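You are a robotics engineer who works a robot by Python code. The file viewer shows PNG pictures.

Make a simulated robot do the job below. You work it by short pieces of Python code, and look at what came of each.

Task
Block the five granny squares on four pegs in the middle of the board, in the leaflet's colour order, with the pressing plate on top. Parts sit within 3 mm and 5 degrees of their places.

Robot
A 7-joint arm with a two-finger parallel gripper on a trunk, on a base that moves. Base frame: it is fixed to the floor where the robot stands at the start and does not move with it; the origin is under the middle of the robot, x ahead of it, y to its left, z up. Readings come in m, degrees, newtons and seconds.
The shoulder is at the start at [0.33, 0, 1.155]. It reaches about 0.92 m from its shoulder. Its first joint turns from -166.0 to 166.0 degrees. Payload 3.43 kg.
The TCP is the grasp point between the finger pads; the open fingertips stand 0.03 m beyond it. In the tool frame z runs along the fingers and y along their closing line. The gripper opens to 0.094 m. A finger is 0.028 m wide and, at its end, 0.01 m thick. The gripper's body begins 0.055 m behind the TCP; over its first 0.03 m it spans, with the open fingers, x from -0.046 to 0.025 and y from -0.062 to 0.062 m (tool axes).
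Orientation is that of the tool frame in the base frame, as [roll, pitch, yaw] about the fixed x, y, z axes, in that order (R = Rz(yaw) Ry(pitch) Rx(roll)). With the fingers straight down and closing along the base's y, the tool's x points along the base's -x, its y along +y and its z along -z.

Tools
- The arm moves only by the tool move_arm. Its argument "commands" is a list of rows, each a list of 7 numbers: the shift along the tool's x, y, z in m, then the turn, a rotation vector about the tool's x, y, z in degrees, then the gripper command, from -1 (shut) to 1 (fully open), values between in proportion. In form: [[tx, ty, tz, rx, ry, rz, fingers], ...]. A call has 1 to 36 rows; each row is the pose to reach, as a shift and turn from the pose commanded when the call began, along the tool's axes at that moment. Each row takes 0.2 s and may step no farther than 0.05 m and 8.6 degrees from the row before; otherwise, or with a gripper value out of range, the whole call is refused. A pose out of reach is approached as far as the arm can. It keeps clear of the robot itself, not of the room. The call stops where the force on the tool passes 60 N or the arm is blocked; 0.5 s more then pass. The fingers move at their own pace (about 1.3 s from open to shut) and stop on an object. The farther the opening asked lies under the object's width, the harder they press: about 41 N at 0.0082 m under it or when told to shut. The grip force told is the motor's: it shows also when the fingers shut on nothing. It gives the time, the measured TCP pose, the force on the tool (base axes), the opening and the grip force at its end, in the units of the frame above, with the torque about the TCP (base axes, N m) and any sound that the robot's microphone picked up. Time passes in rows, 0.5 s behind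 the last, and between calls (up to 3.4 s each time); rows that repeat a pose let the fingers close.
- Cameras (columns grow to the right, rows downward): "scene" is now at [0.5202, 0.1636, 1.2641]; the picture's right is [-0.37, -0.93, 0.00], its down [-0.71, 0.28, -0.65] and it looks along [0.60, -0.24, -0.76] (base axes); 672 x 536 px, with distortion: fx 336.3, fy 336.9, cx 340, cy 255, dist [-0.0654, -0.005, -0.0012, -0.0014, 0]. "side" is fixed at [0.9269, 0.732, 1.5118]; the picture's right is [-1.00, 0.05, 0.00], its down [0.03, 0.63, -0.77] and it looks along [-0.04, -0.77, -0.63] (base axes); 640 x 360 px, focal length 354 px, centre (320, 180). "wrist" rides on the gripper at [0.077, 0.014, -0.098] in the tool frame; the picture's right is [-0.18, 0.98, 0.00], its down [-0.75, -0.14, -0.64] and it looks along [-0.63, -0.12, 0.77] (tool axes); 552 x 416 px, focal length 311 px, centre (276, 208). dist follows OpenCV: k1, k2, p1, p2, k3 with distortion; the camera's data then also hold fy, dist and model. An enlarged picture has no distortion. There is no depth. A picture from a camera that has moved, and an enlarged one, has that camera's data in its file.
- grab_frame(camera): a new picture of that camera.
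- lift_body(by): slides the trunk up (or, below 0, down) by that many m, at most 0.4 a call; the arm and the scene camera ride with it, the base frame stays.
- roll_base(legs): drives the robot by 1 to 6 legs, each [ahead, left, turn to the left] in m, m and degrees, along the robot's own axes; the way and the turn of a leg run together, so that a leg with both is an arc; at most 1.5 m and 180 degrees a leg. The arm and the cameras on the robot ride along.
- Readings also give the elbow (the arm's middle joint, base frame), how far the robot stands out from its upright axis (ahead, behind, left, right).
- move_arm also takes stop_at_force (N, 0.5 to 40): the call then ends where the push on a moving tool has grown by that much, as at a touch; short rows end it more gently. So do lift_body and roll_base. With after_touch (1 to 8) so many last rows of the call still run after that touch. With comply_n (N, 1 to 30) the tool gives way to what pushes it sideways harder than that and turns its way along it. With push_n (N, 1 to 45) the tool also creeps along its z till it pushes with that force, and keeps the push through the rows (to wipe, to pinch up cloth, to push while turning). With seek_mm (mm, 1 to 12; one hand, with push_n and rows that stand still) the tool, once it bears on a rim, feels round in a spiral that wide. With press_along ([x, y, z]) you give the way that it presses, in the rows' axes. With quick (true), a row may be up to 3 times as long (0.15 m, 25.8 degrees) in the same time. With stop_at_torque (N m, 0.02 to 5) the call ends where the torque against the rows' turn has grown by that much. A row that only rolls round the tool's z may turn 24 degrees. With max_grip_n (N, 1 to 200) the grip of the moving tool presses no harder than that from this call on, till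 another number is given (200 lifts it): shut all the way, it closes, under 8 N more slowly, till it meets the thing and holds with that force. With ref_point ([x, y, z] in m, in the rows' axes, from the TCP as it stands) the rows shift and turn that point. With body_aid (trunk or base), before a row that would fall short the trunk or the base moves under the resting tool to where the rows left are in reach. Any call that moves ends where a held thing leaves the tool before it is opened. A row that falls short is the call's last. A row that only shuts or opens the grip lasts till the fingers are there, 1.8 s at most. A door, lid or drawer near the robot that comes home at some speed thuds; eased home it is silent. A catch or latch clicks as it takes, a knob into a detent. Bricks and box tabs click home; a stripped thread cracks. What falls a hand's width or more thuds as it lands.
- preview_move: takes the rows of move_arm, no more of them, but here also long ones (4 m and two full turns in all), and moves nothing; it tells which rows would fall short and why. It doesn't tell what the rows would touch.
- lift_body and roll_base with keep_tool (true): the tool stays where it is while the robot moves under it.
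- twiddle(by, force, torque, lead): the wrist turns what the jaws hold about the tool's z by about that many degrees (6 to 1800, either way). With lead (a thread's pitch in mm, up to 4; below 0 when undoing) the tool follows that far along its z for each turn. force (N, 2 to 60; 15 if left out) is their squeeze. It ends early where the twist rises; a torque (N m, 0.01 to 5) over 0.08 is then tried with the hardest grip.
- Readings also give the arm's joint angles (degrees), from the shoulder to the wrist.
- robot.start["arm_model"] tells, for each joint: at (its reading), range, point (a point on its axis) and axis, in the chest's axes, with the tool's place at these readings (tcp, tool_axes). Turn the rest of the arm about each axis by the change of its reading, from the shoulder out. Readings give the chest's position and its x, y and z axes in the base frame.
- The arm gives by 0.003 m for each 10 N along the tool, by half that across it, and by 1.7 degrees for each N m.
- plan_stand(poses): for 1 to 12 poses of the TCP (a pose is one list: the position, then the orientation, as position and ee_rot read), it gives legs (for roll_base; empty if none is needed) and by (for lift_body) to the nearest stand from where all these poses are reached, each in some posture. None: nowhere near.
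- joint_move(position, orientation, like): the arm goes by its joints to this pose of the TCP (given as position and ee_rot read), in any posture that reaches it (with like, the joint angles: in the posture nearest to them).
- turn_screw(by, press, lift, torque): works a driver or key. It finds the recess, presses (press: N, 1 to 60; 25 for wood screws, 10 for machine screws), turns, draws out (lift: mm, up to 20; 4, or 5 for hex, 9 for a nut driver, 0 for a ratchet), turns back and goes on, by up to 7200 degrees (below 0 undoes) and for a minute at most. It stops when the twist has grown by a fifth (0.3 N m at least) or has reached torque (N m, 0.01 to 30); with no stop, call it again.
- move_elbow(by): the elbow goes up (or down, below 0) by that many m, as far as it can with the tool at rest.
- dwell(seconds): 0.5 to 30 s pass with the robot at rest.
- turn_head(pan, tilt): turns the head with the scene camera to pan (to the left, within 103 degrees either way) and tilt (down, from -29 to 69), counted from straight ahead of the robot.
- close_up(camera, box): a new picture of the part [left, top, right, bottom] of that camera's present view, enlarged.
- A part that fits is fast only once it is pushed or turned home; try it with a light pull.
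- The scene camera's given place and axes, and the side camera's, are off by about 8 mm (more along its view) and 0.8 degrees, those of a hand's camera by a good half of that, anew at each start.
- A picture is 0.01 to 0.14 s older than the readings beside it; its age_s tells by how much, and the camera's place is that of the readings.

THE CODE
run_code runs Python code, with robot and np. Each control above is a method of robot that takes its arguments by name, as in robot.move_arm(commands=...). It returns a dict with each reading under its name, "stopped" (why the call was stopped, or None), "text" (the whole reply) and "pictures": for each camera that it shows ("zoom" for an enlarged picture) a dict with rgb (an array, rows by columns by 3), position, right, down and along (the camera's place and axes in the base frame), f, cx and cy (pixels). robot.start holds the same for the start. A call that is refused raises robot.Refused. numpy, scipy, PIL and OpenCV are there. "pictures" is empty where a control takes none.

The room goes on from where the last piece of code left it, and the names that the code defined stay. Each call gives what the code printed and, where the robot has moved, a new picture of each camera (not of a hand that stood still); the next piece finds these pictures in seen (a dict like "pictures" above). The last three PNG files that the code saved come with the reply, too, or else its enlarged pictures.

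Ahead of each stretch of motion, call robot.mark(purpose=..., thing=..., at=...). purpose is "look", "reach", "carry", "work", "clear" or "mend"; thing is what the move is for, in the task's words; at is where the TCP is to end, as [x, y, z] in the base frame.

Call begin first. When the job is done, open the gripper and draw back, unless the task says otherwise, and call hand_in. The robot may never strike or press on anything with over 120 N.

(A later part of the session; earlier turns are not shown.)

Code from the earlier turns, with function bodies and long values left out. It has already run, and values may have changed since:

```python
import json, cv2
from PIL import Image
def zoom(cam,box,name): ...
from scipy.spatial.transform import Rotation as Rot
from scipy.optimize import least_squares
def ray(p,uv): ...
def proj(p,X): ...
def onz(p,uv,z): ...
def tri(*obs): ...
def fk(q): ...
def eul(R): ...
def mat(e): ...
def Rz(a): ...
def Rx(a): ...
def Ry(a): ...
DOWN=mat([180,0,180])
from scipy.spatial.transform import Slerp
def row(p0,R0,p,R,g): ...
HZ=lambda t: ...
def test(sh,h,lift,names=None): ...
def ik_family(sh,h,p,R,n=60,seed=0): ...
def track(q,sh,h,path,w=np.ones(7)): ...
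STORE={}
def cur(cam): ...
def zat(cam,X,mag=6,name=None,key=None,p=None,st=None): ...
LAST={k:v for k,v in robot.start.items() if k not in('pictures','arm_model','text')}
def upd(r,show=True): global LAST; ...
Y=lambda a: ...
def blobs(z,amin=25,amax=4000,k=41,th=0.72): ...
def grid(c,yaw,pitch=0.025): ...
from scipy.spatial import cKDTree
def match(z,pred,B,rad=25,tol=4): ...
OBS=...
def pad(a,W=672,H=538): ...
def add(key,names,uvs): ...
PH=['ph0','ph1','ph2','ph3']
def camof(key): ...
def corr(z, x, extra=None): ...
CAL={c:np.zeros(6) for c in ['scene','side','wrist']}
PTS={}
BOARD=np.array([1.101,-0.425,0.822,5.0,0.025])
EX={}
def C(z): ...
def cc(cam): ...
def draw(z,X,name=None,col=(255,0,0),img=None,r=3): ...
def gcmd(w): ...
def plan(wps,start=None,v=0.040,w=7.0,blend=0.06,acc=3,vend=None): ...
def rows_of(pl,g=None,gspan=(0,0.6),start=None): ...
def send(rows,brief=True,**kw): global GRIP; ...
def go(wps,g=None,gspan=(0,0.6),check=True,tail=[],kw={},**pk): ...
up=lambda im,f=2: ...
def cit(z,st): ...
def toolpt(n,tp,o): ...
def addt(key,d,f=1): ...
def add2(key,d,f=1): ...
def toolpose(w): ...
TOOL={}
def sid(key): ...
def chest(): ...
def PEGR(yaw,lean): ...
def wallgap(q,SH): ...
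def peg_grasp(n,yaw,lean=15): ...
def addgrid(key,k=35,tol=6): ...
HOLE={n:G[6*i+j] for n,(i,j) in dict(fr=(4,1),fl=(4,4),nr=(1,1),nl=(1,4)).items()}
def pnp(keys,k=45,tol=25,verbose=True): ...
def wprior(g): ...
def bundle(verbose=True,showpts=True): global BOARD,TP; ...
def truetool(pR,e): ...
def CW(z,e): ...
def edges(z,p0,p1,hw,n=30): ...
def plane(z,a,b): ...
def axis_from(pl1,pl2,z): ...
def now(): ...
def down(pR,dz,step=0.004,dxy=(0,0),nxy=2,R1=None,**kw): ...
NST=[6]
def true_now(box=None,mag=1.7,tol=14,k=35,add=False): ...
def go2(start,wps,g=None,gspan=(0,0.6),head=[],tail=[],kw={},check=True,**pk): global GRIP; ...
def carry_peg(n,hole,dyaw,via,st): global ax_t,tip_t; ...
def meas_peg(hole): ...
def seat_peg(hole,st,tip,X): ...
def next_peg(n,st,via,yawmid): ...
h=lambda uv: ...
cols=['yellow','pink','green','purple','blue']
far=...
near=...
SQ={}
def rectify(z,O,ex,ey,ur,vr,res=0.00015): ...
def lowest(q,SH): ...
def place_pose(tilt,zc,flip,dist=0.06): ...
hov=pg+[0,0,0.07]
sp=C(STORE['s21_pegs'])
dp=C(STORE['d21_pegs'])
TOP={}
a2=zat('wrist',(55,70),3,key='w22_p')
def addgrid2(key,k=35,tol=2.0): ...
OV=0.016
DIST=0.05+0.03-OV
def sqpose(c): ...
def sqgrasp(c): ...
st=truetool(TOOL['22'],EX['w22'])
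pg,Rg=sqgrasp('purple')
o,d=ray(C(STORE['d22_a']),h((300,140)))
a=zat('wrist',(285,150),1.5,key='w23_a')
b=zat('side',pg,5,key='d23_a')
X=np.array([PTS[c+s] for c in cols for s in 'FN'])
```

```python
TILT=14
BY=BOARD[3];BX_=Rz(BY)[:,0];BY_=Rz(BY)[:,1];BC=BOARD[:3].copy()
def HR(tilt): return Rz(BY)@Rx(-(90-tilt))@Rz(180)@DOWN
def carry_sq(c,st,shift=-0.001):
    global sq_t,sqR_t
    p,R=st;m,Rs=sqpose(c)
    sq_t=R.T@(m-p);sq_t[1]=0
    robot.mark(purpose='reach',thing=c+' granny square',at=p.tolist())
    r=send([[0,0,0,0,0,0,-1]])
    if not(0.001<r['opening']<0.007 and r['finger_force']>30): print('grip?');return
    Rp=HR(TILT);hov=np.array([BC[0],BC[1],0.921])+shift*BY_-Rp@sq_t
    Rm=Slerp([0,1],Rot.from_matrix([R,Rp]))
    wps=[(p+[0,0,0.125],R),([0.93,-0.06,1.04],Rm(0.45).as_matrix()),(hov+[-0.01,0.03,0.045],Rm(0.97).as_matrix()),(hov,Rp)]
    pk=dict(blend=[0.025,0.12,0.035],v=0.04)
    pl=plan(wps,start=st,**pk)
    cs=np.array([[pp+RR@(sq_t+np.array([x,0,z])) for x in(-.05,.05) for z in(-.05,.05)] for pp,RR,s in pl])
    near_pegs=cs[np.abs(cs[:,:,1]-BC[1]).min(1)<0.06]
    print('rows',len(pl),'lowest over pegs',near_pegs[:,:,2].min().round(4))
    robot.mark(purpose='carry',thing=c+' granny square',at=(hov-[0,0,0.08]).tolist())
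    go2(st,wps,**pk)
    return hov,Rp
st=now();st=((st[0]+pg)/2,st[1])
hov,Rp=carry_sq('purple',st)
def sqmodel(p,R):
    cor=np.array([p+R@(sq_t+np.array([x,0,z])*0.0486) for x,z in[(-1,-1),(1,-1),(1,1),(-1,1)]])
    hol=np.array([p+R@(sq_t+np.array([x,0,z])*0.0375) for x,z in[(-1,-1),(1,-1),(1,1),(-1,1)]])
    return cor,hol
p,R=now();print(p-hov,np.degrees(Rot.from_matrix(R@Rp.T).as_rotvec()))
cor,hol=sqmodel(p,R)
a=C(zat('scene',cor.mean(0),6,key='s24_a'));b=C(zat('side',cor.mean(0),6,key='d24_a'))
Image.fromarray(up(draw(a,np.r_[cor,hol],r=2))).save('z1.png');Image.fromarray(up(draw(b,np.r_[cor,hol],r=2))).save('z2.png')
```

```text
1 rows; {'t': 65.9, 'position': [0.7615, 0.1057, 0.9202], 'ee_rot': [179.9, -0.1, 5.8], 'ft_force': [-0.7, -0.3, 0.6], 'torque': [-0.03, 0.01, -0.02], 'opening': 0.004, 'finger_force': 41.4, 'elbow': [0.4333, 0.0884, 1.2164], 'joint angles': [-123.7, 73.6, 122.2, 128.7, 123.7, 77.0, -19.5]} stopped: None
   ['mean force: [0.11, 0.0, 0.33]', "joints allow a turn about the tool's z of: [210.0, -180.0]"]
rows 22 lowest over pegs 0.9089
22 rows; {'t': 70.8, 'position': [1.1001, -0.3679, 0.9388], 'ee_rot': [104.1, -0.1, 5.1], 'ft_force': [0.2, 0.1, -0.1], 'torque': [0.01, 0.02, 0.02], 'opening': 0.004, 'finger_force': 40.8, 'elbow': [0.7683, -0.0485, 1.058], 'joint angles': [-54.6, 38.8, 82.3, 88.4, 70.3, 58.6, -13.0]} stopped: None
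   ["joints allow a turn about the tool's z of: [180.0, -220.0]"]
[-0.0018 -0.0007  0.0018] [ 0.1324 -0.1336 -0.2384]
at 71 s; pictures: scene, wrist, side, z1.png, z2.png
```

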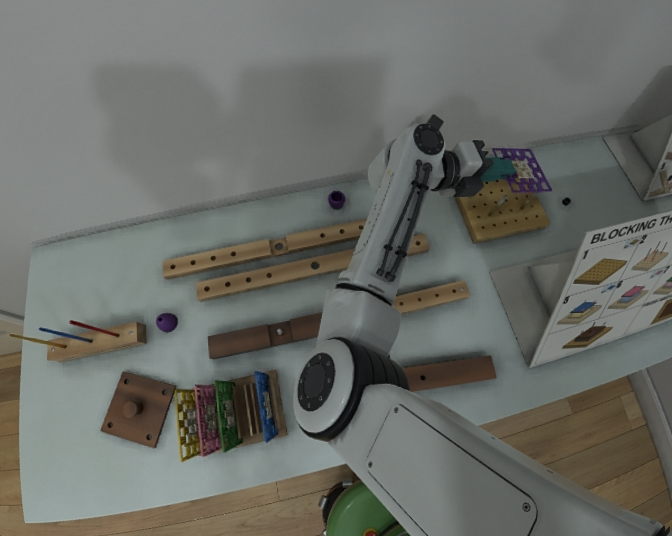

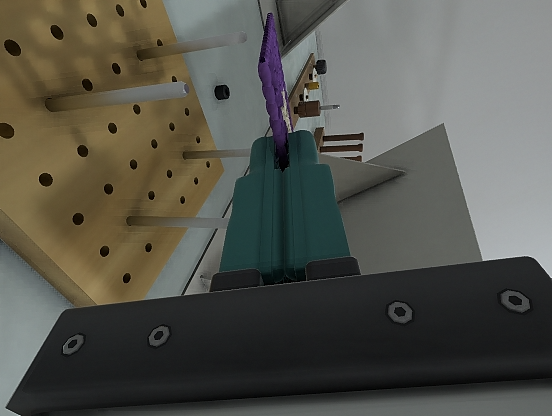

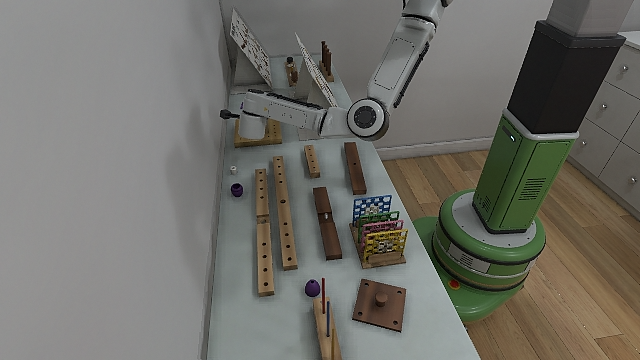

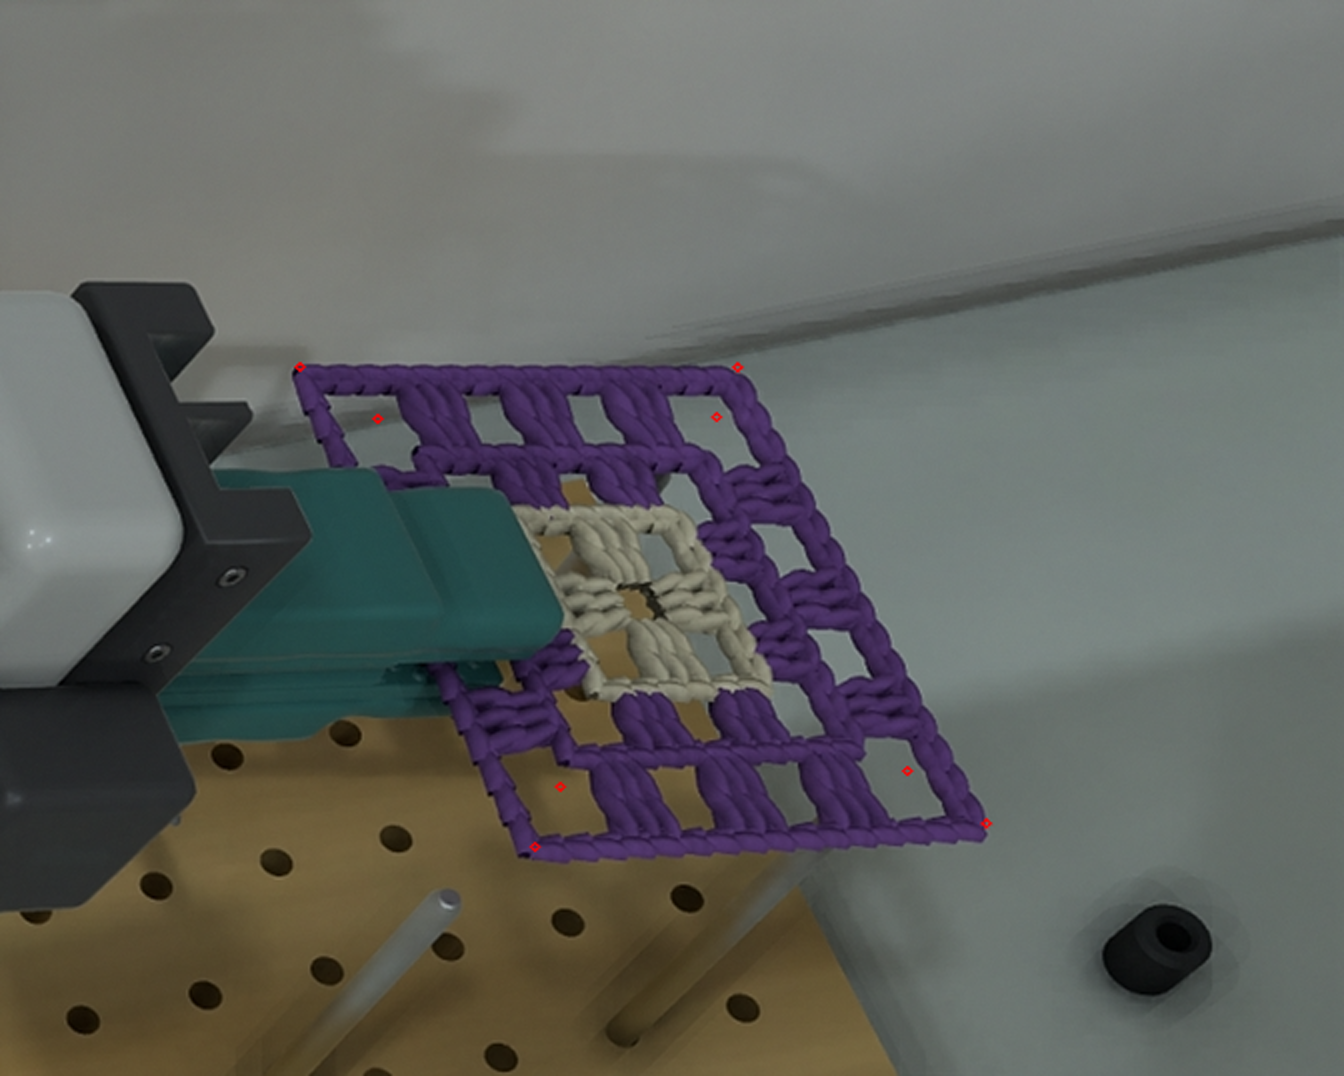

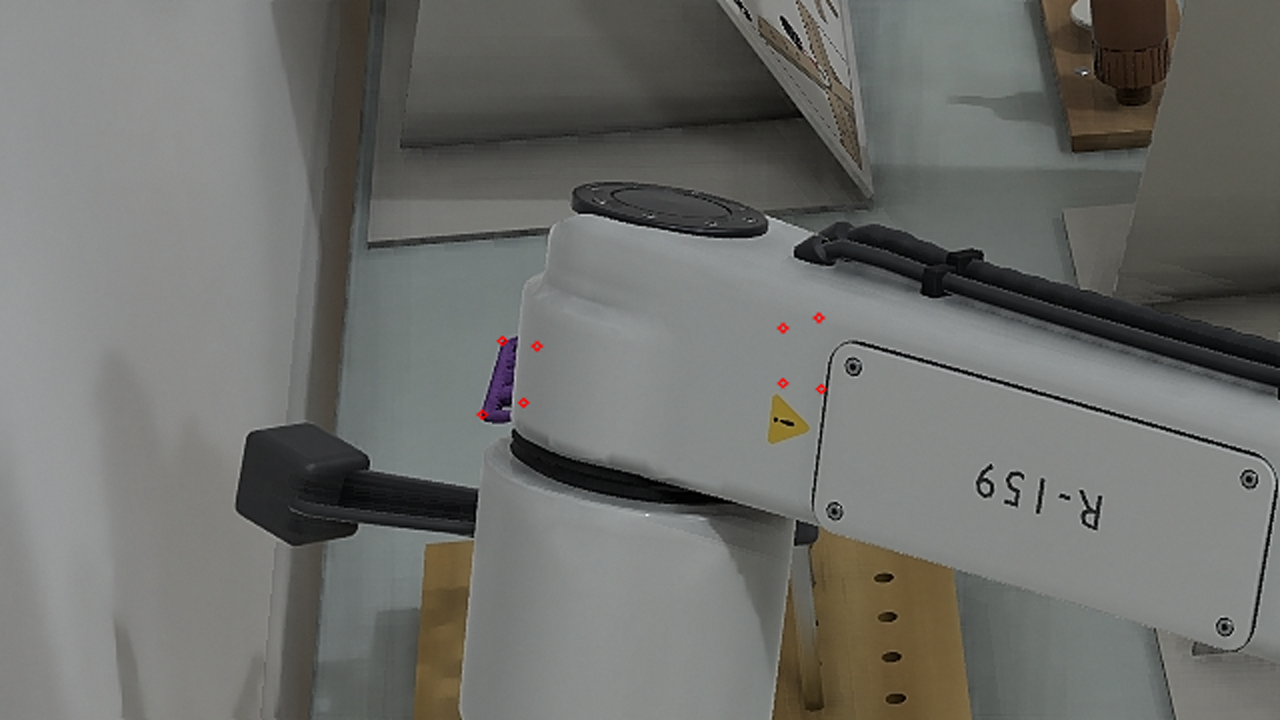

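```python
def pnp(keys,k=45,tol=25,verbose=True):
    G=grid(BOARD[:3],BOARD[3],BOARD[4]);data=[]
    for key in keys:
        z=STORE[key];B=blobs(z,k=k,amax=9000);pr=proj(C(z),G);dd,ii=cKDTree(pr).query(B[:,:2])
        exp=0.007*z['f']/((G[ii]-z['position'])@z['along'])
        ok=(dd<tol)&(B[:,2]>0.8*exp)&(B[:,2]<1.4*exp)
        data.append((z,G[ii[ok]],B[ok,:2]))
    pri=wprior(keys[0].split('_')[0])
    def res(e): return np.concatenate([(proj(corr(z,CAL['wrist'],e),X)-uv).ravel()/0.2 for z,X,uv in data]+[(e-pri)/np.array([.001]*3+[.002]*3)])
    s=least_squares(res,np.zeros(6),x_scale=0.001,loss='soft_l1')
    s=least_squares(res,s.x,loss='cauchy',x_scale=0.001)
    if verbose: print('pnp n',sum(len(d[1]) for d in data),'mm',np.round(s.x[:3]*1000,2),'deg',np.round(np.degrees(s.x[3:]),2),'med res',np.median(np.abs(s.fun[:-6]))*0.2)
    return s.x
NST[0]=24
st,e=true_now((120,150),1.4,14,41)
p,R=st;print(p-hov,np.degrees(Rot.from_matrix(R@Rp.T).as_rotvec()))
cor,hol=sqmodel(p,R)
def inb(X): return (np.atleast_2d(X)-BC)@Rz(BY)
print(inb(hol)*1000)
w=CW(STORE['w%d_b'%NST[0]],e)
Image.fromarray(up(draw(a,np.r_[cor,hol],r=2))).save('z1.png');Image.fromarray(up(draw(w,np.r_[cor,hol],r=2))).save('z2.png')
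b=zat('side',[1.08,-0.17,0.92],4,'z3.png')
print(lowest(LAST['joint angles'],chest()))
```

```text
pnp n 25 mm [-0.08  0.55 -0.03] deg [-0.09  0.07 -0.01] med res 0.0513779522149207
[-0.0019 -0.0001  0.0012] [ 0.0685 -0.1041 -0.2033]
[[-39.5206  35.6104 107.7857]
 [ 35.4788  35.3442 107.9297]
 [ 35.2556 -37.409   89.7111]
 [-39.7438 -37.1428  89.5672]]
[1.07  1.049 0.93 ]
at 71 s; pictures: z1.png, z2.png, z3.png
```

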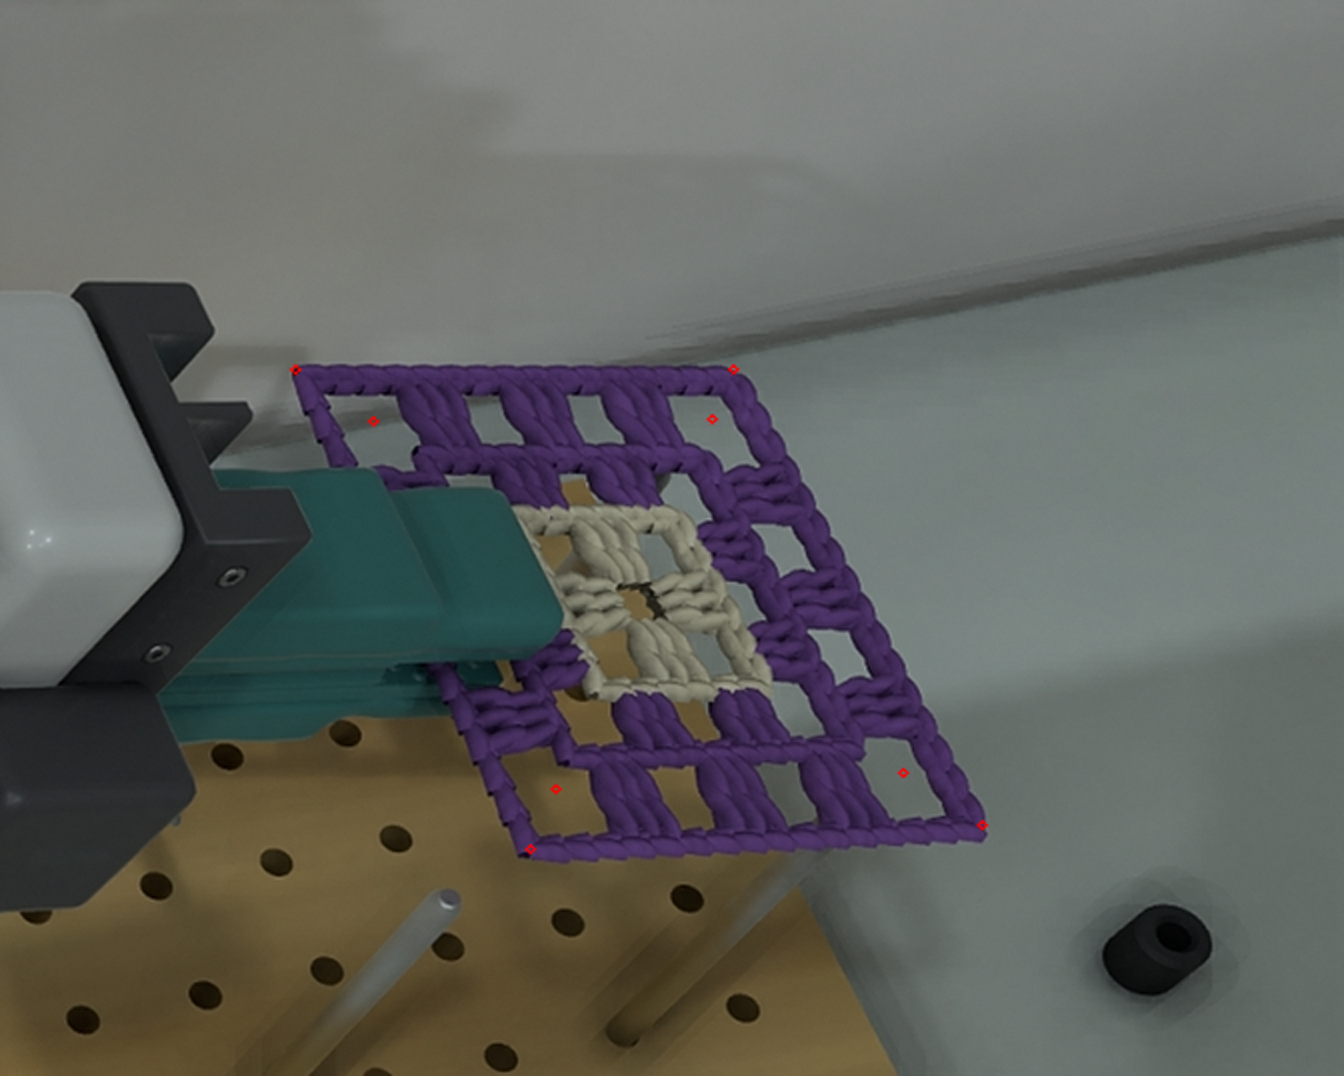

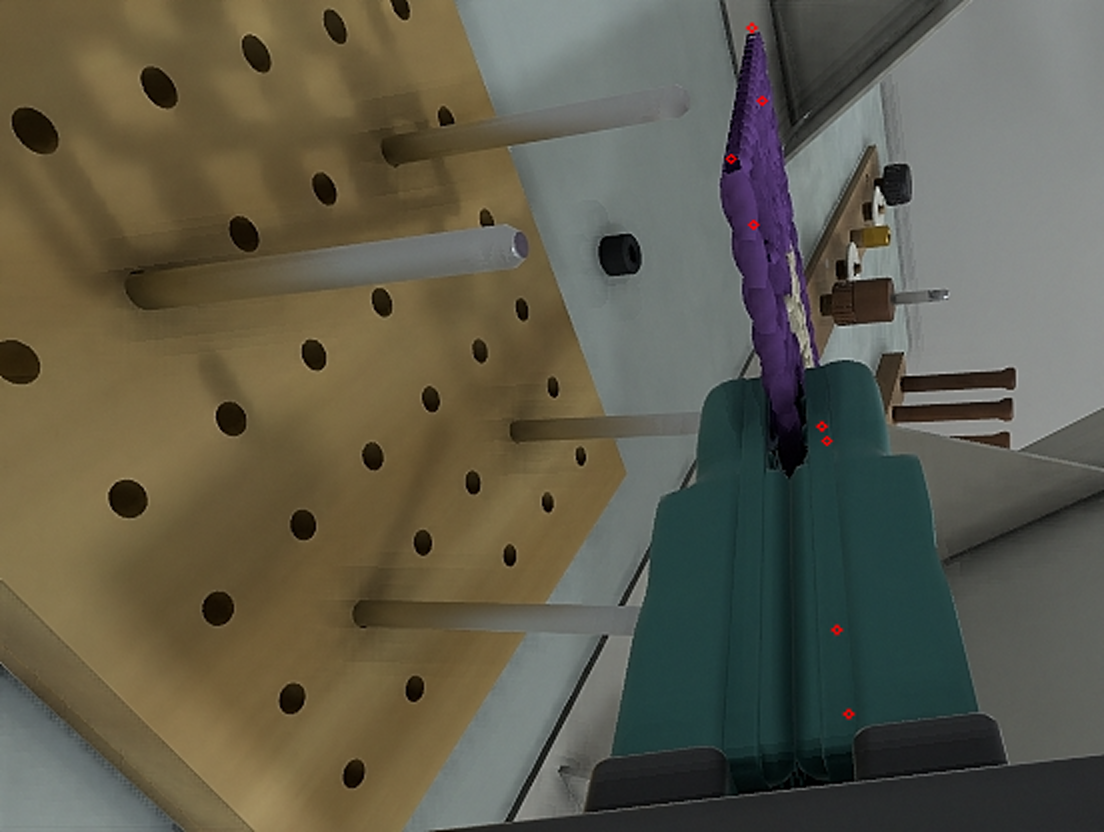

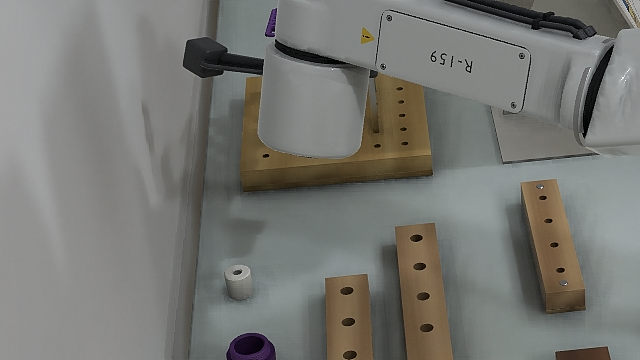

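```python
TH=0.005
def lower_sq(c,st,ztop,shift=-0.001,bias=np.zeros(3),gap=0.0012):
    p,R=st;Rp=HR(TILT)
    zc=ztop+gap+0.05*np.sin(np.radians(TILT))+TH/2*np.cos(np.radians(TILT))
    tgt=np.array([BC[0],BC[1],zc])+shift*BY_-bias-Rp@sq_t
    dz=p[2]-tgt[2];print('shift',(tgt-p)*1000)
    robot.mark(purpose='carry',thing=c+' granny square',at=tgt.tolist())
    r=down(st,dz,step=0.005,dxy=(tgt-p)[:2],R1=Rp,stop_at_force=4)
    return r,tgt
r,tgt=lower_sq('purple',st,BC[2],shift=-0.001,bias=np.array([-0.0004,0.0004,0]))
st,e=true_now((150,170),1.3,14,51);p,R=st
cor,hol=sqmodel(p,R);print(inb(hol)*1000,p-tgt)
a=C(zat('scene',cor.mean(0),6));Image.fromarray(up(draw(a,np.r_[cor,hol],r=2))).save('z1.png')
b=zat('side',[1.08,-0.2,0.86],4,'z3.png')
```

```text
shift [  2.3431  -0.3023 -83.0892]
17 rows; {'t': 74.7, 'position': [1.1036, -0.3683, 0.8552], 'ee_rot': [104.0, -0.1, 5.6], 'ft_force': [-0.2, 0.4, 0.6], 'torque': [-0.02, -0.03, 0.02], 'opening': 0.004, 'finger_force': 41.3, 'elbow': [0.783, -0.0859, 1.0497], 'joint angles': [-45.7, 35.8, 76.6, 69.8, 66.1, 61.4, 2.6]} stopped: None
   ["joints allow a turn about the tool's z of: [170.0, -220.0]"]
pnp n 8 mm [ 0.02  0.35 -1.3 ] deg [ 0.    0.03 -0.11] med res 0.08904321584269326
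[[-36.3025  35.0832  24.75  ]
 [ 38.6964  35.4093  24.9683]
 [ 39.0657 -37.3508   6.7795]
 [-35.9333 -37.6769   6.5613]] [0.0007 0.0004 0.0001]
at 75 s; pictures: scene, wrist, side, z1.png, z3.png
```

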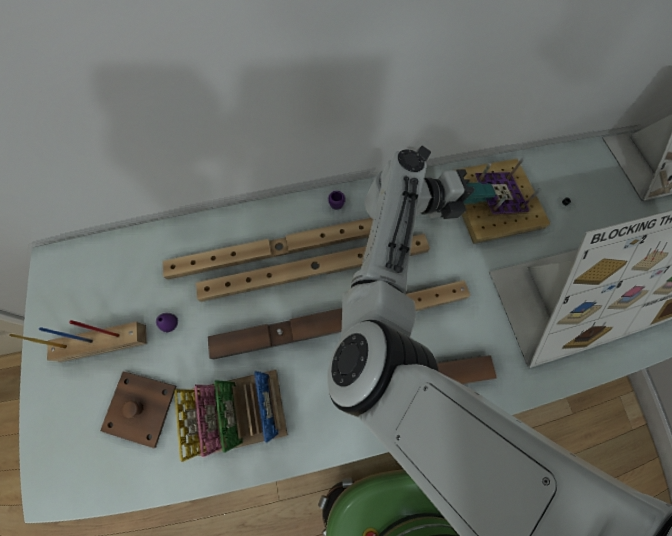

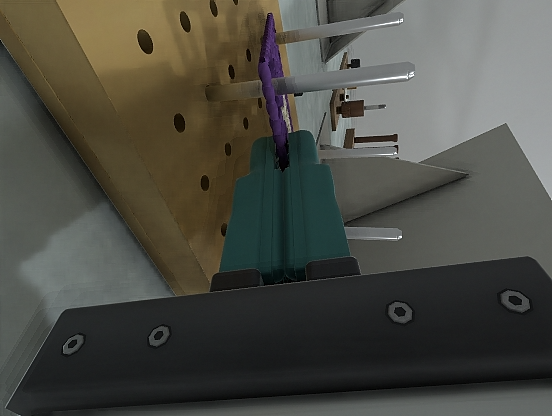

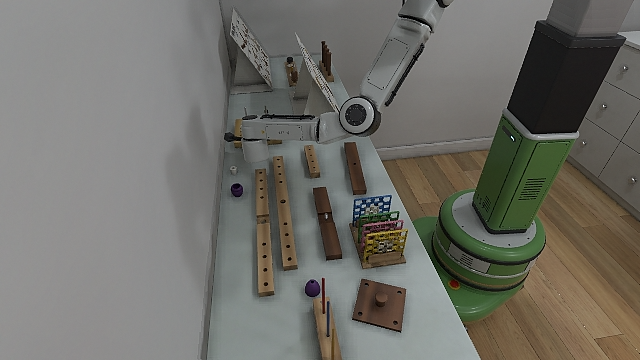

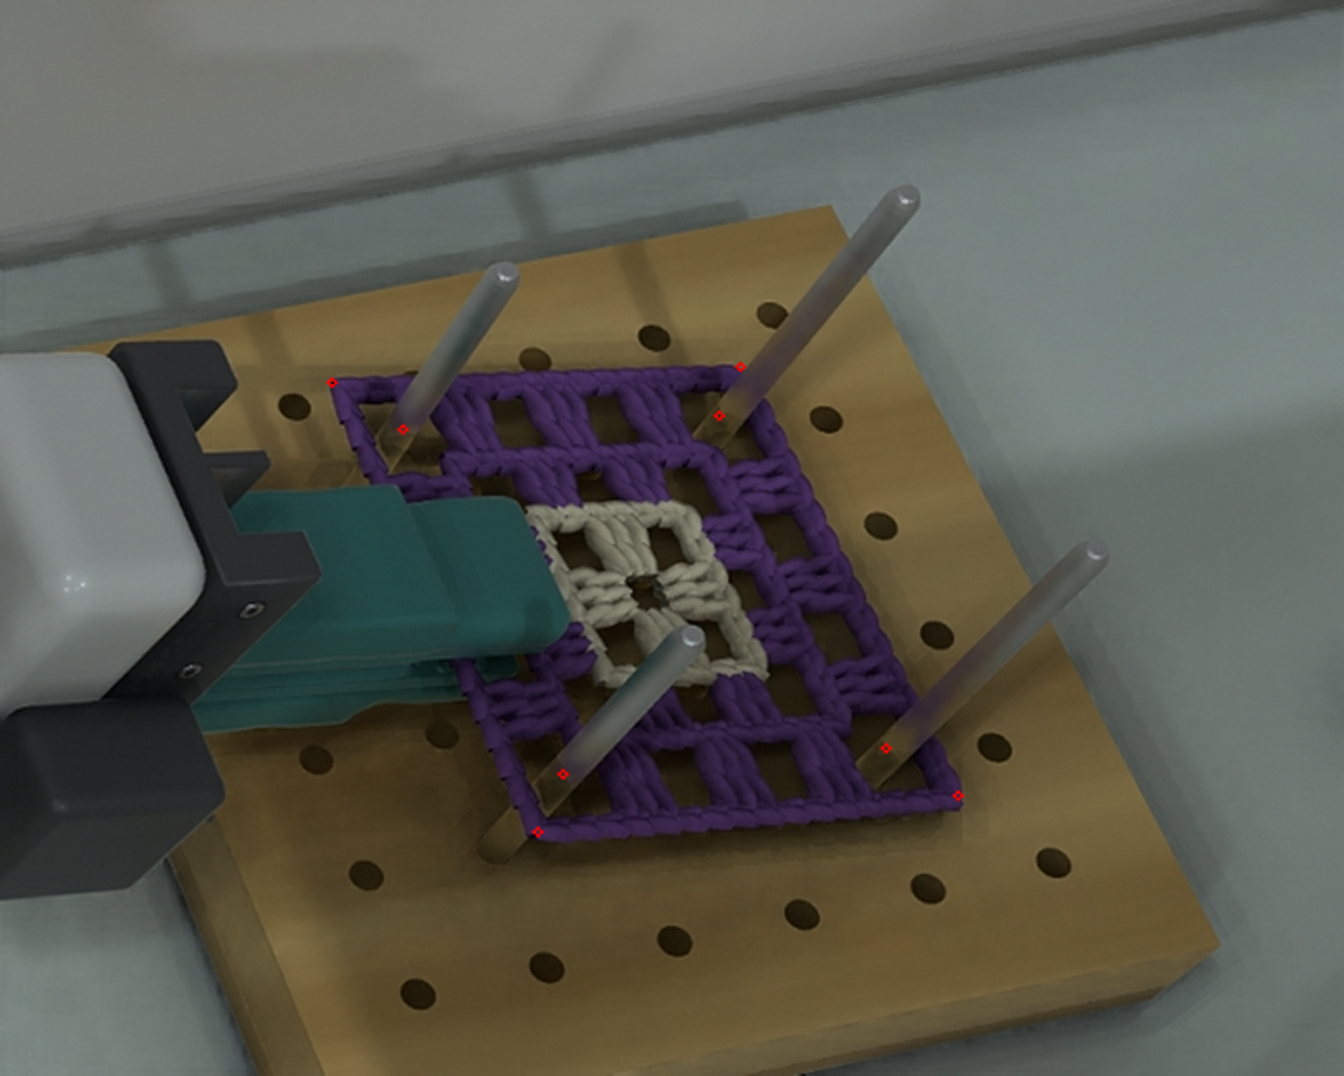

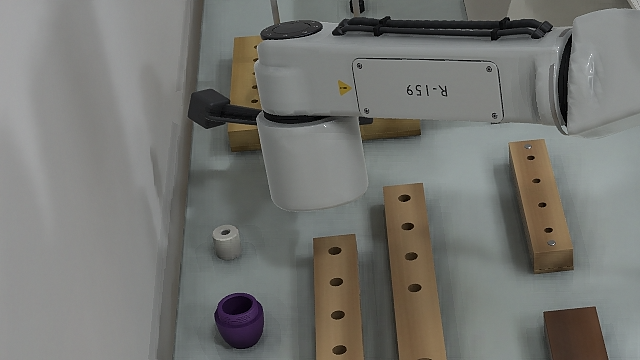

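```python
def release_rows(st,phi=38,o=0.018,drop=0.002):
    p,R=st;g=gcmd(o)
    E=p+R@(sq_t+np.array([0,-TH/2,-0.05]))
    ov=0.03-(sq_t[2]-0.05)
    E1=E-R[:,1]*drop
    p1=p+R[:,1]*((o-0.004)/2-drop)
    P=[(p+(p1-p)*0.5,R,g),(p1,R,g)]
    for k in (1,2,3,4):
        Q=Rot.from_rotvec(BX_*np.radians((phi-TILT)*k/4)).as_matrix()
        P.append((E1+Q@(p1-E1),Q@R,g))
    pe,Re,_=P[-1]
    for s,z in [(0.003,0),(0.008,0),(0.014,0),(0.022,0.001)]:
        P.append((pe+BY_*s+[0,0,z],Re,g))
    for pp,RR,_ in P:
        T=pp+RR@np.array([0,-o/2-0.0105,0.03])
    return P
def check_rel(P,ztop,o=0.018):
    print('finger outer corner above stack',[round(1000*((pp+RR@np.array([0,-o/2-0.0105,0.03]))[2]-ztop),1) for pp,RR,_ in P], 'tilt',np.degrees(np.arcsin(-P[-1][1][2,2])).round(1))
P=release_rows(st);check_rel(P,BC[2])
pe,Re,g=P[-1]
P+=[(pe+BY_*0.034+[0,0,0.008],Re,g),(pe+BY_*0.044+[0,0,0.018],Re,g)]
rows=[row(*st,pp,RR,g) for pp,RR,g in P]
print(robot.preview_move(commands=rows)['text'])
robot.mark(purpose='clear',thing='purple granny square',at=P[-1][0].tolist())
r=send(rows)
def look_stack(z0,name='z1.png',key=None):
    a=C(zat('scene',BC+[0,0,0.02],6,key=key))
    im,px=rectify(a,np.array([BC[0],BC[1],z0]),-BY_,-BX_,(-.07,.07),(-.07,.07),res=0.000125)
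    cv2.rectangle(im,px(-.05,-.05),px(.05,.05),(255,0,0),1)
    for u in(-.0375,.0375):
        for v in(-.0375,.0375): cv2.circle(im,px(u,v),24,(255,0,0),1)
    cv2.drawMarker(im,px(0,0),(255,0,0),cv2.MARKER_CROSS,40,1)
    Image.fromarray(im).save(name);return a
a=look_stack(BC[2]+TH/2,key='s27_a')
```

```text
finger outer corner above stack [np.float64(7.4), np.float64(9.8), np.float64(8.5), np.float64(7.3), np.float64(6.3), np.float64(5.4), np.float64(5.4), np.float64(5.4), np.float64(5.4), np.float64(6.4)] tilt 38.0
every row is in reach
12 rows; {'t': 77.4, 'position': [1.0981, -0.3104, 0.8823], 'ee_rot': [127.8, -0.2, 5.2], 'ft_force': [0.2, -0.6, 0.6], 'torque': [-0.01, 0.0, 0.02], 'opening': 0.0182, 'finger_force': 0.1, 'elbow': [0.777, -0.0105, 1.0902], 'joint angles': [-57.4, 48.0, 94.8, 91.6, 87.5, 55.9, -27.0]} stopped: None
   ["joints allow a turn about the tool's z of: [200.0, -140.0]"]
at 77 s; pictures: scene, wrist, side, z1.png
```

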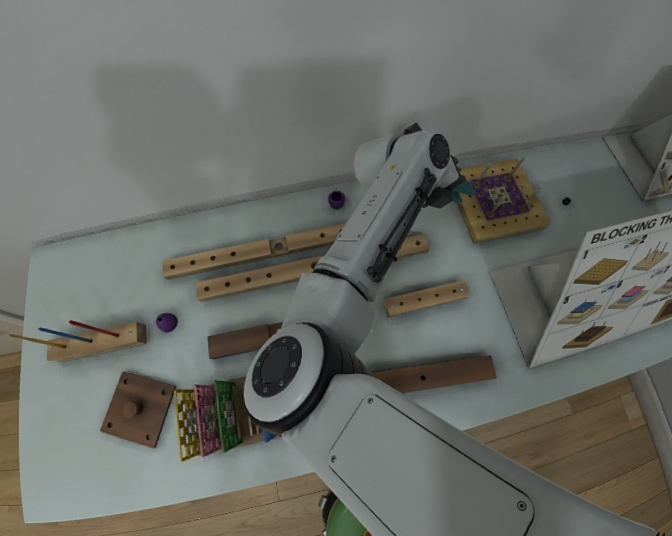

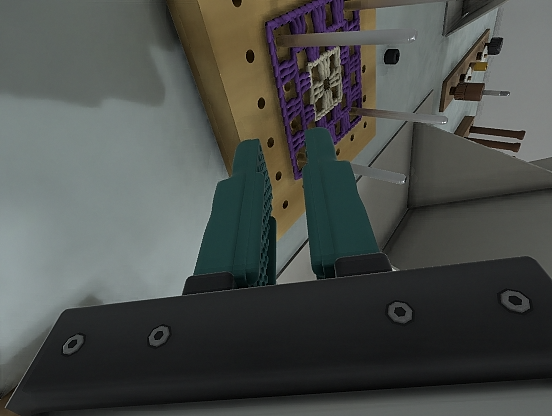

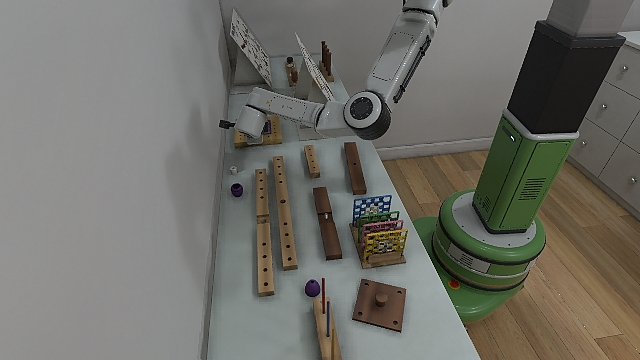

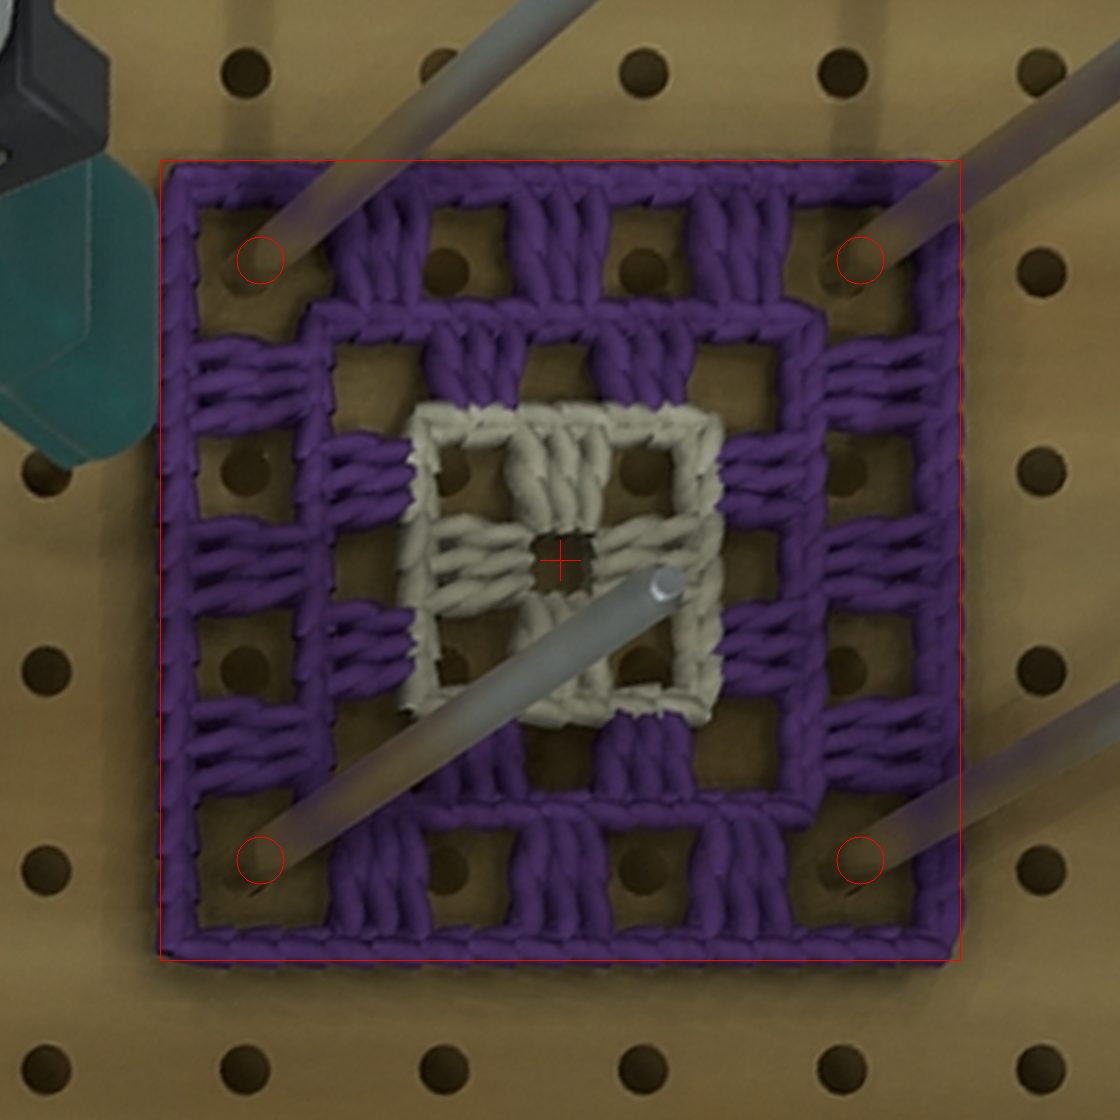

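```python
def reach_sq(c):
    st,e=true_now((250,130),1.5,14,41)
    p,R=st;pg,Rg=sqgrasp(c)
    Rm=Slerp([0,1],Rot.from_matrix([R,Rg]))
    wps=[(p+BY_*0.06+[-0.015,0,0.07],Rm(0.2).as_matrix()),([0.87,pg[1]-0.11,1.0],Rm(0.8).as_matrix()),(pg+[0,0,0.07],Rg),(pg,Rg)]
    pk=dict(blend=[0.05,0.1,0.028],v=0.04)
    pl=plan(wps,start=st,**pk)
    tips=np.array([pp+RR@np.array([0,0,0.03]) for pp,RR,s in pl]);low=tips[(tips[:,2]<0.925)&(tips[:,1]>0)]
    print('rows',len(pl),'side offset of low tips',np.abs(low[:,:2]-pg[:2]).max().round(4))
    robot.mark(purpose='reach',thing=c+' granny square',at=pg.tolist())
    go2(st,wps,**pk)
    a=zat('wrist',(285,150),1.5)
    X=np.array([PTS[k+s] for k in cols for s in 'FN'])
    Image.fromarray(up(draw(C(a),X,r=2))).save('z1.png')
    st=now();print('off',st[0]-pg,np.degrees(Rot.from_matrix(st[1]@Rg.T).as_rotvec()))
    return st,pg
st,pg=reach_sq('yellow')
```

```text
pnp n 9 mm [-1.4   0.93 -1.2 ] deg [-0.08  0.1  -0.01] med res 0.0359126331445907
rows 22 side offset of low tips 0.0
22 rows; {'t': 82.3, 'position': [0.7513, 0.1948, 0.9224], 'ee_rot': [-179.8, -0.1, 5.7], 'ft_force': [0.0, -0.1, 0.3], 'torque': [0.0, -0.02, -0.03], 'opening': 0.0182, 'finger_force': 0.1, 'elbow': [0.4449, 0.1081, 1.2573], 'joint angles': [-120.5, 79.5, 119.0, 115.7, 113.5, 69.4, -8.1]} stopped: None
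   ["joints allow a turn about the tool's z of: [190.0, -200.0]"]
off [-0.0007 -0.0005  0.001 ] [ 0.1807 -0.1344 -0.1175]
at 82 s; pictures: scene, wrist, side, z1.png
```

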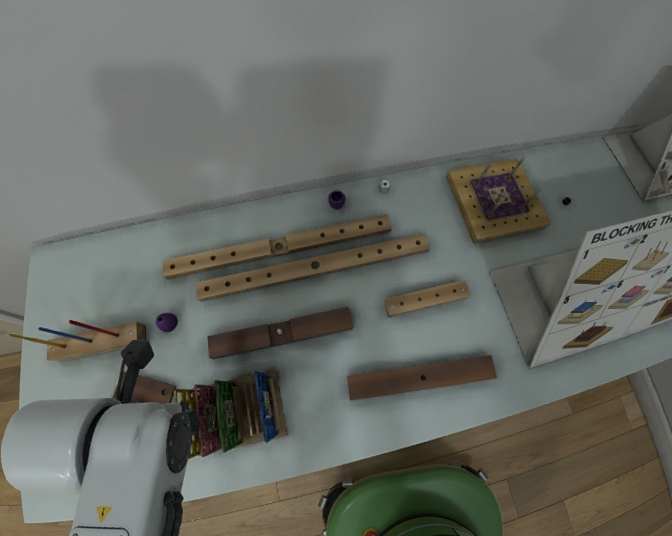

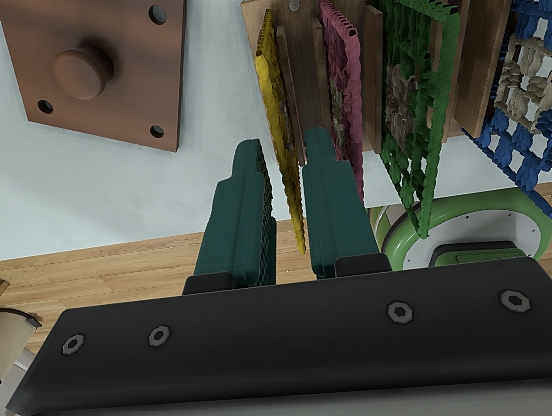

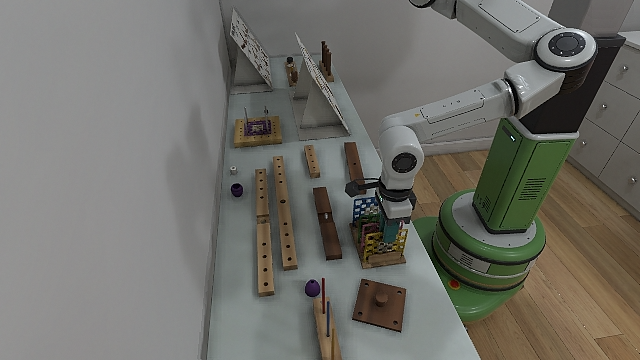

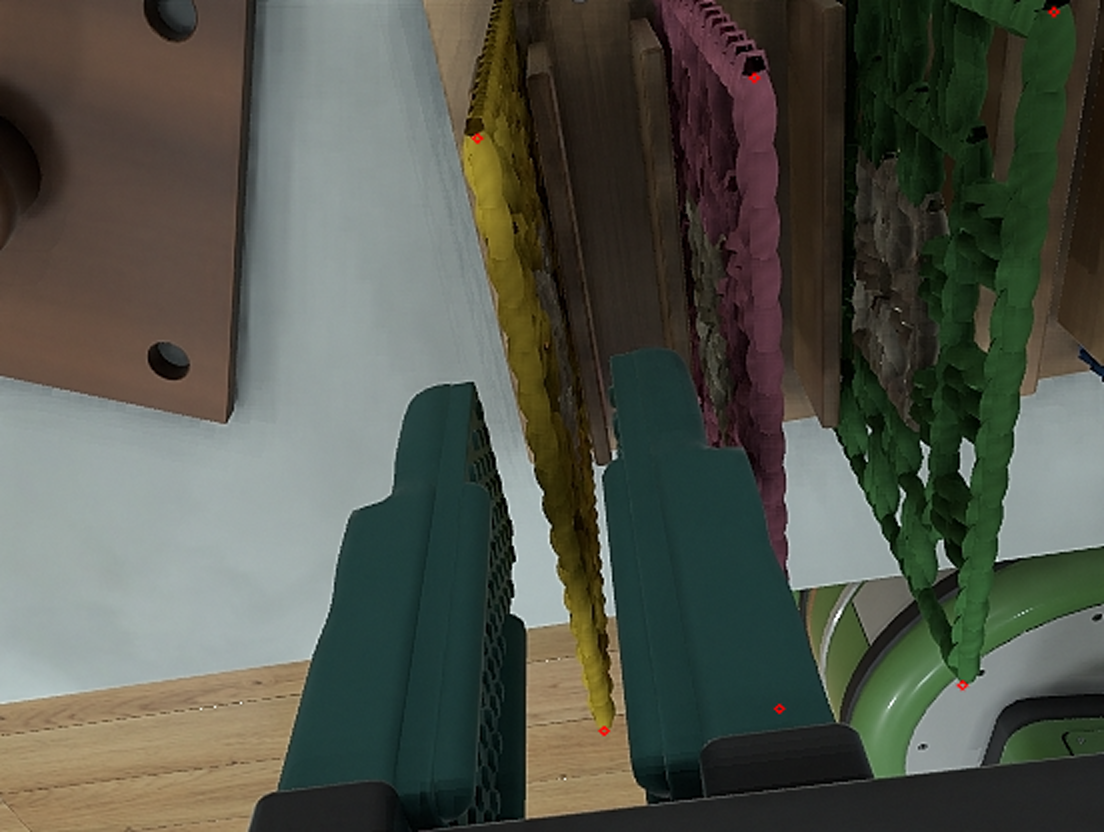

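```python
TPL=None
def sq_view(a,O,ex,ey,res=0.00025):
    im,px=rectify(a,O,ex,ey,(-.06,.06),(-.06,.06),res=res);return im,px
def hover_meas():
    st,e=true_now((120,150),1.4,14,41);p,R=st
    cor,hol=sqmodel(p,R);print('windows (board frame, mm)',(inb(hol).mean(0)*1000).round(2))
    a=C(zat('scene',cor.mean(0),6))
    im,px=rectify(a,p+R@sq_t,R[:,2],-R[:,0],(-.06,.06),(-.06,.06),res=0.000125)
    cv2.rectangle(im,px(-.05,-.05),px(.05,.05),(255,0,0),1)
    for u in(-.0375,.0375):
        for v in(-.0375,.0375): cv2.circle(im,px(u,v),24,(255,0,0),1)
    cv2.drawMarker(im,px(0,0),(255,0,0),cv2.MARKER_CROSS,40,1)
    Image.fromarray(im).save('z1.png')
    return st
hov,Rp=carry_sq('yellow',st)
st=hover_meas()
```

```text
1 rows; {'t': 83.2, 'position': [0.7514, 0.1948, 0.9221], 'ee_rot': [-179.8, -0.1, 5.7], 'ft_force': [-0.5, -0.4, -0.2], 'torque': [0.01, -0.04, -0.01], 'opening': 0.0039, 'finger_force': 41.1, 'elbow': [0.4449, 0.1081, 1.2573], 'joint angles': [-120.5, 79.5, 119.1, 115.7, 113.5, 69.3, -8.1]} stopped: None
   ['mean force: [0.02, -0.08, 0.03]', "joints allow a turn about the tool's z of: [190.0, -200.0]"]
rows 24 lowest over pegs 0.9089
24 rows; {'t': 88.5, 'position': [1.1027, -0.3635, 0.9377], 'ee_rot': [104.1, 0.2, 5.7], 'ft_force': [0.2, -0.2, 0.1], 'torque': [0.01, 0.01, 0.03], 'opening': 0.0039, 'finger_force': 41.2, 'elbow': [0.777, -0.036, 1.0698], 'joint angles': [-54.5, 42.0, 85.4, 87.2, 65.9, 55.8, -11.3]} stopped: None
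   ["joints allow a turn about the tool's z of: [180.0, -220.0]"]
pnp n 16 mm [-0.11 -0.63 -1.44] deg [-0.14  0.01 -0.04] med res 0.03296057547046871
windows (board frame, mm) [ 1.83  0.54 96.99]
at 88 s; pictures: scene, wrist, side, z1.png
```

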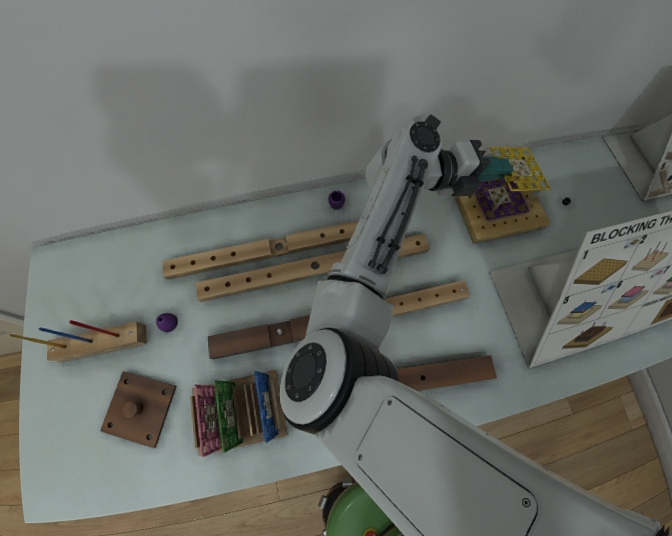

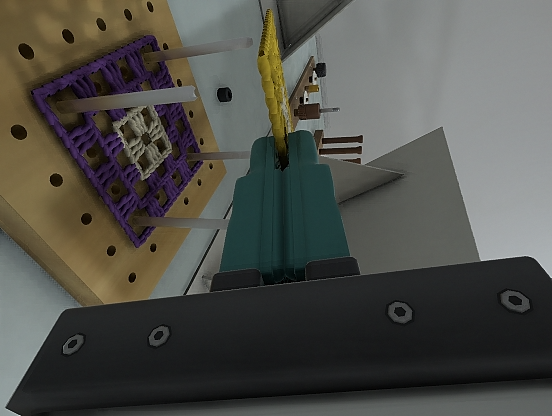

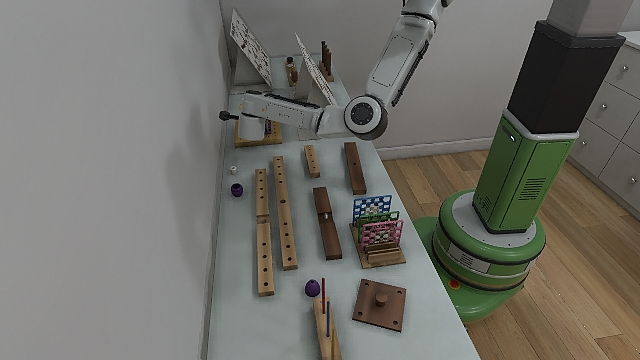

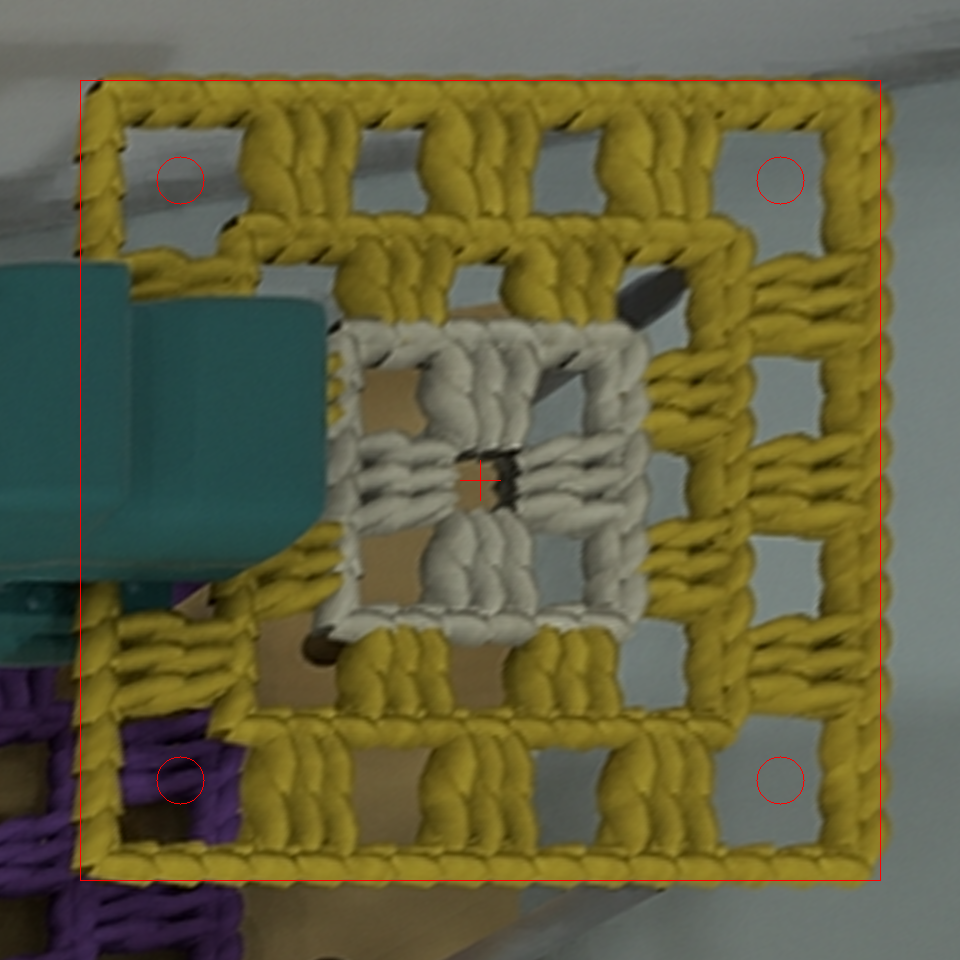

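```python
def place_sq(c,st,n,bias=np.zeros(3),shift=-0.0005):
    ztop=BC[2]+n*TH
    r,tgt=lower_sq(c,st,ztop,shift=shift,bias=bias)
    if r['stopped']: return
    st2=now();print('reading off',(st2[0]-tgt)*1000)
    st2=((st2[0]+tgt)/2,st2[1])
    P=release_rows(st2);check_rel(P,ztop)
    pe,Re,g=P[-1]
    P+=[(pe+BY_*0.034+[0,0,0.008],Re,g),(pe+BY_*0.044+[0,0,0.018],Re,g)]
    rows=[row(*st2,pp,RR,g) for pp,RR,g in P]
    t=robot.preview_move(commands=rows)['text']
    if 'every row' not in t: print(t);return
    robot.mark(purpose='clear',thing=c+' granny square',at=P[-1][0].tolist())
    send(rows)
    look_stack(ztop+TH/2,key='s_'+c)
    w=zat('wrist',(320,90),2.6,'z2.png',key='wv_'+c)
place_sq('yellow',st,1)
```

```text
shift [ -1.5836  -1.2169 -76.1778]
16 rows; {'t': 92.2, 'position': [1.1002, -0.3658, 0.8596], 'ee_rot': [103.9, -0.3, 5.5], 'ft_force': [0.3, 0.1, -0.4], 'torque': [0.0, 0.02, -0.03], 'opening': 0.0039, 'finger_force': 40.3, 'elbow': [0.7824, -0.0735, 1.0543], 'joint angles': [-47.5, 37.7, 80.7, 71.3, 63.1, 59.5, 2.9]} stopped: None
   ["joints allow a turn about the tool's z of: [170.0, -220.0]"]
reading off [-0.4237 -0.6718 -0.0665]
finger outer corner above stack [np.float64(7.7), np.float64(10.1), np.float64(8.9), np.float64(7.9), np.float64(7.0), np.float64(6.4), np.float64(6.4), np.float64(6.4), np.float64(6.4), np.float64(7.4)] tilt 37.9
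12 rows; {'t': 95.0, 'position': [1.0956, -0.3087, 0.8887], 'ee_rot': [128.1, -0.3, 5.2], 'ft_force': [0.0, -0.2, 0.1], 'torque': [0.0, -0.01, 0.01], 'opening': 0.0181, 'finger_force': 0.1, 'elbow': [0.7883, 0.0039, 1.1138], 'joint angles': [-57.6, 52.7, 99.4, 93.4, 84.0, 51.3, -28.0]} stopped: None
   ["joints allow a turn about the tool's z of: [200.0, -210.0]"]
at 95 s; pictures: scene, wrist, side, z1.png, z2.png
```

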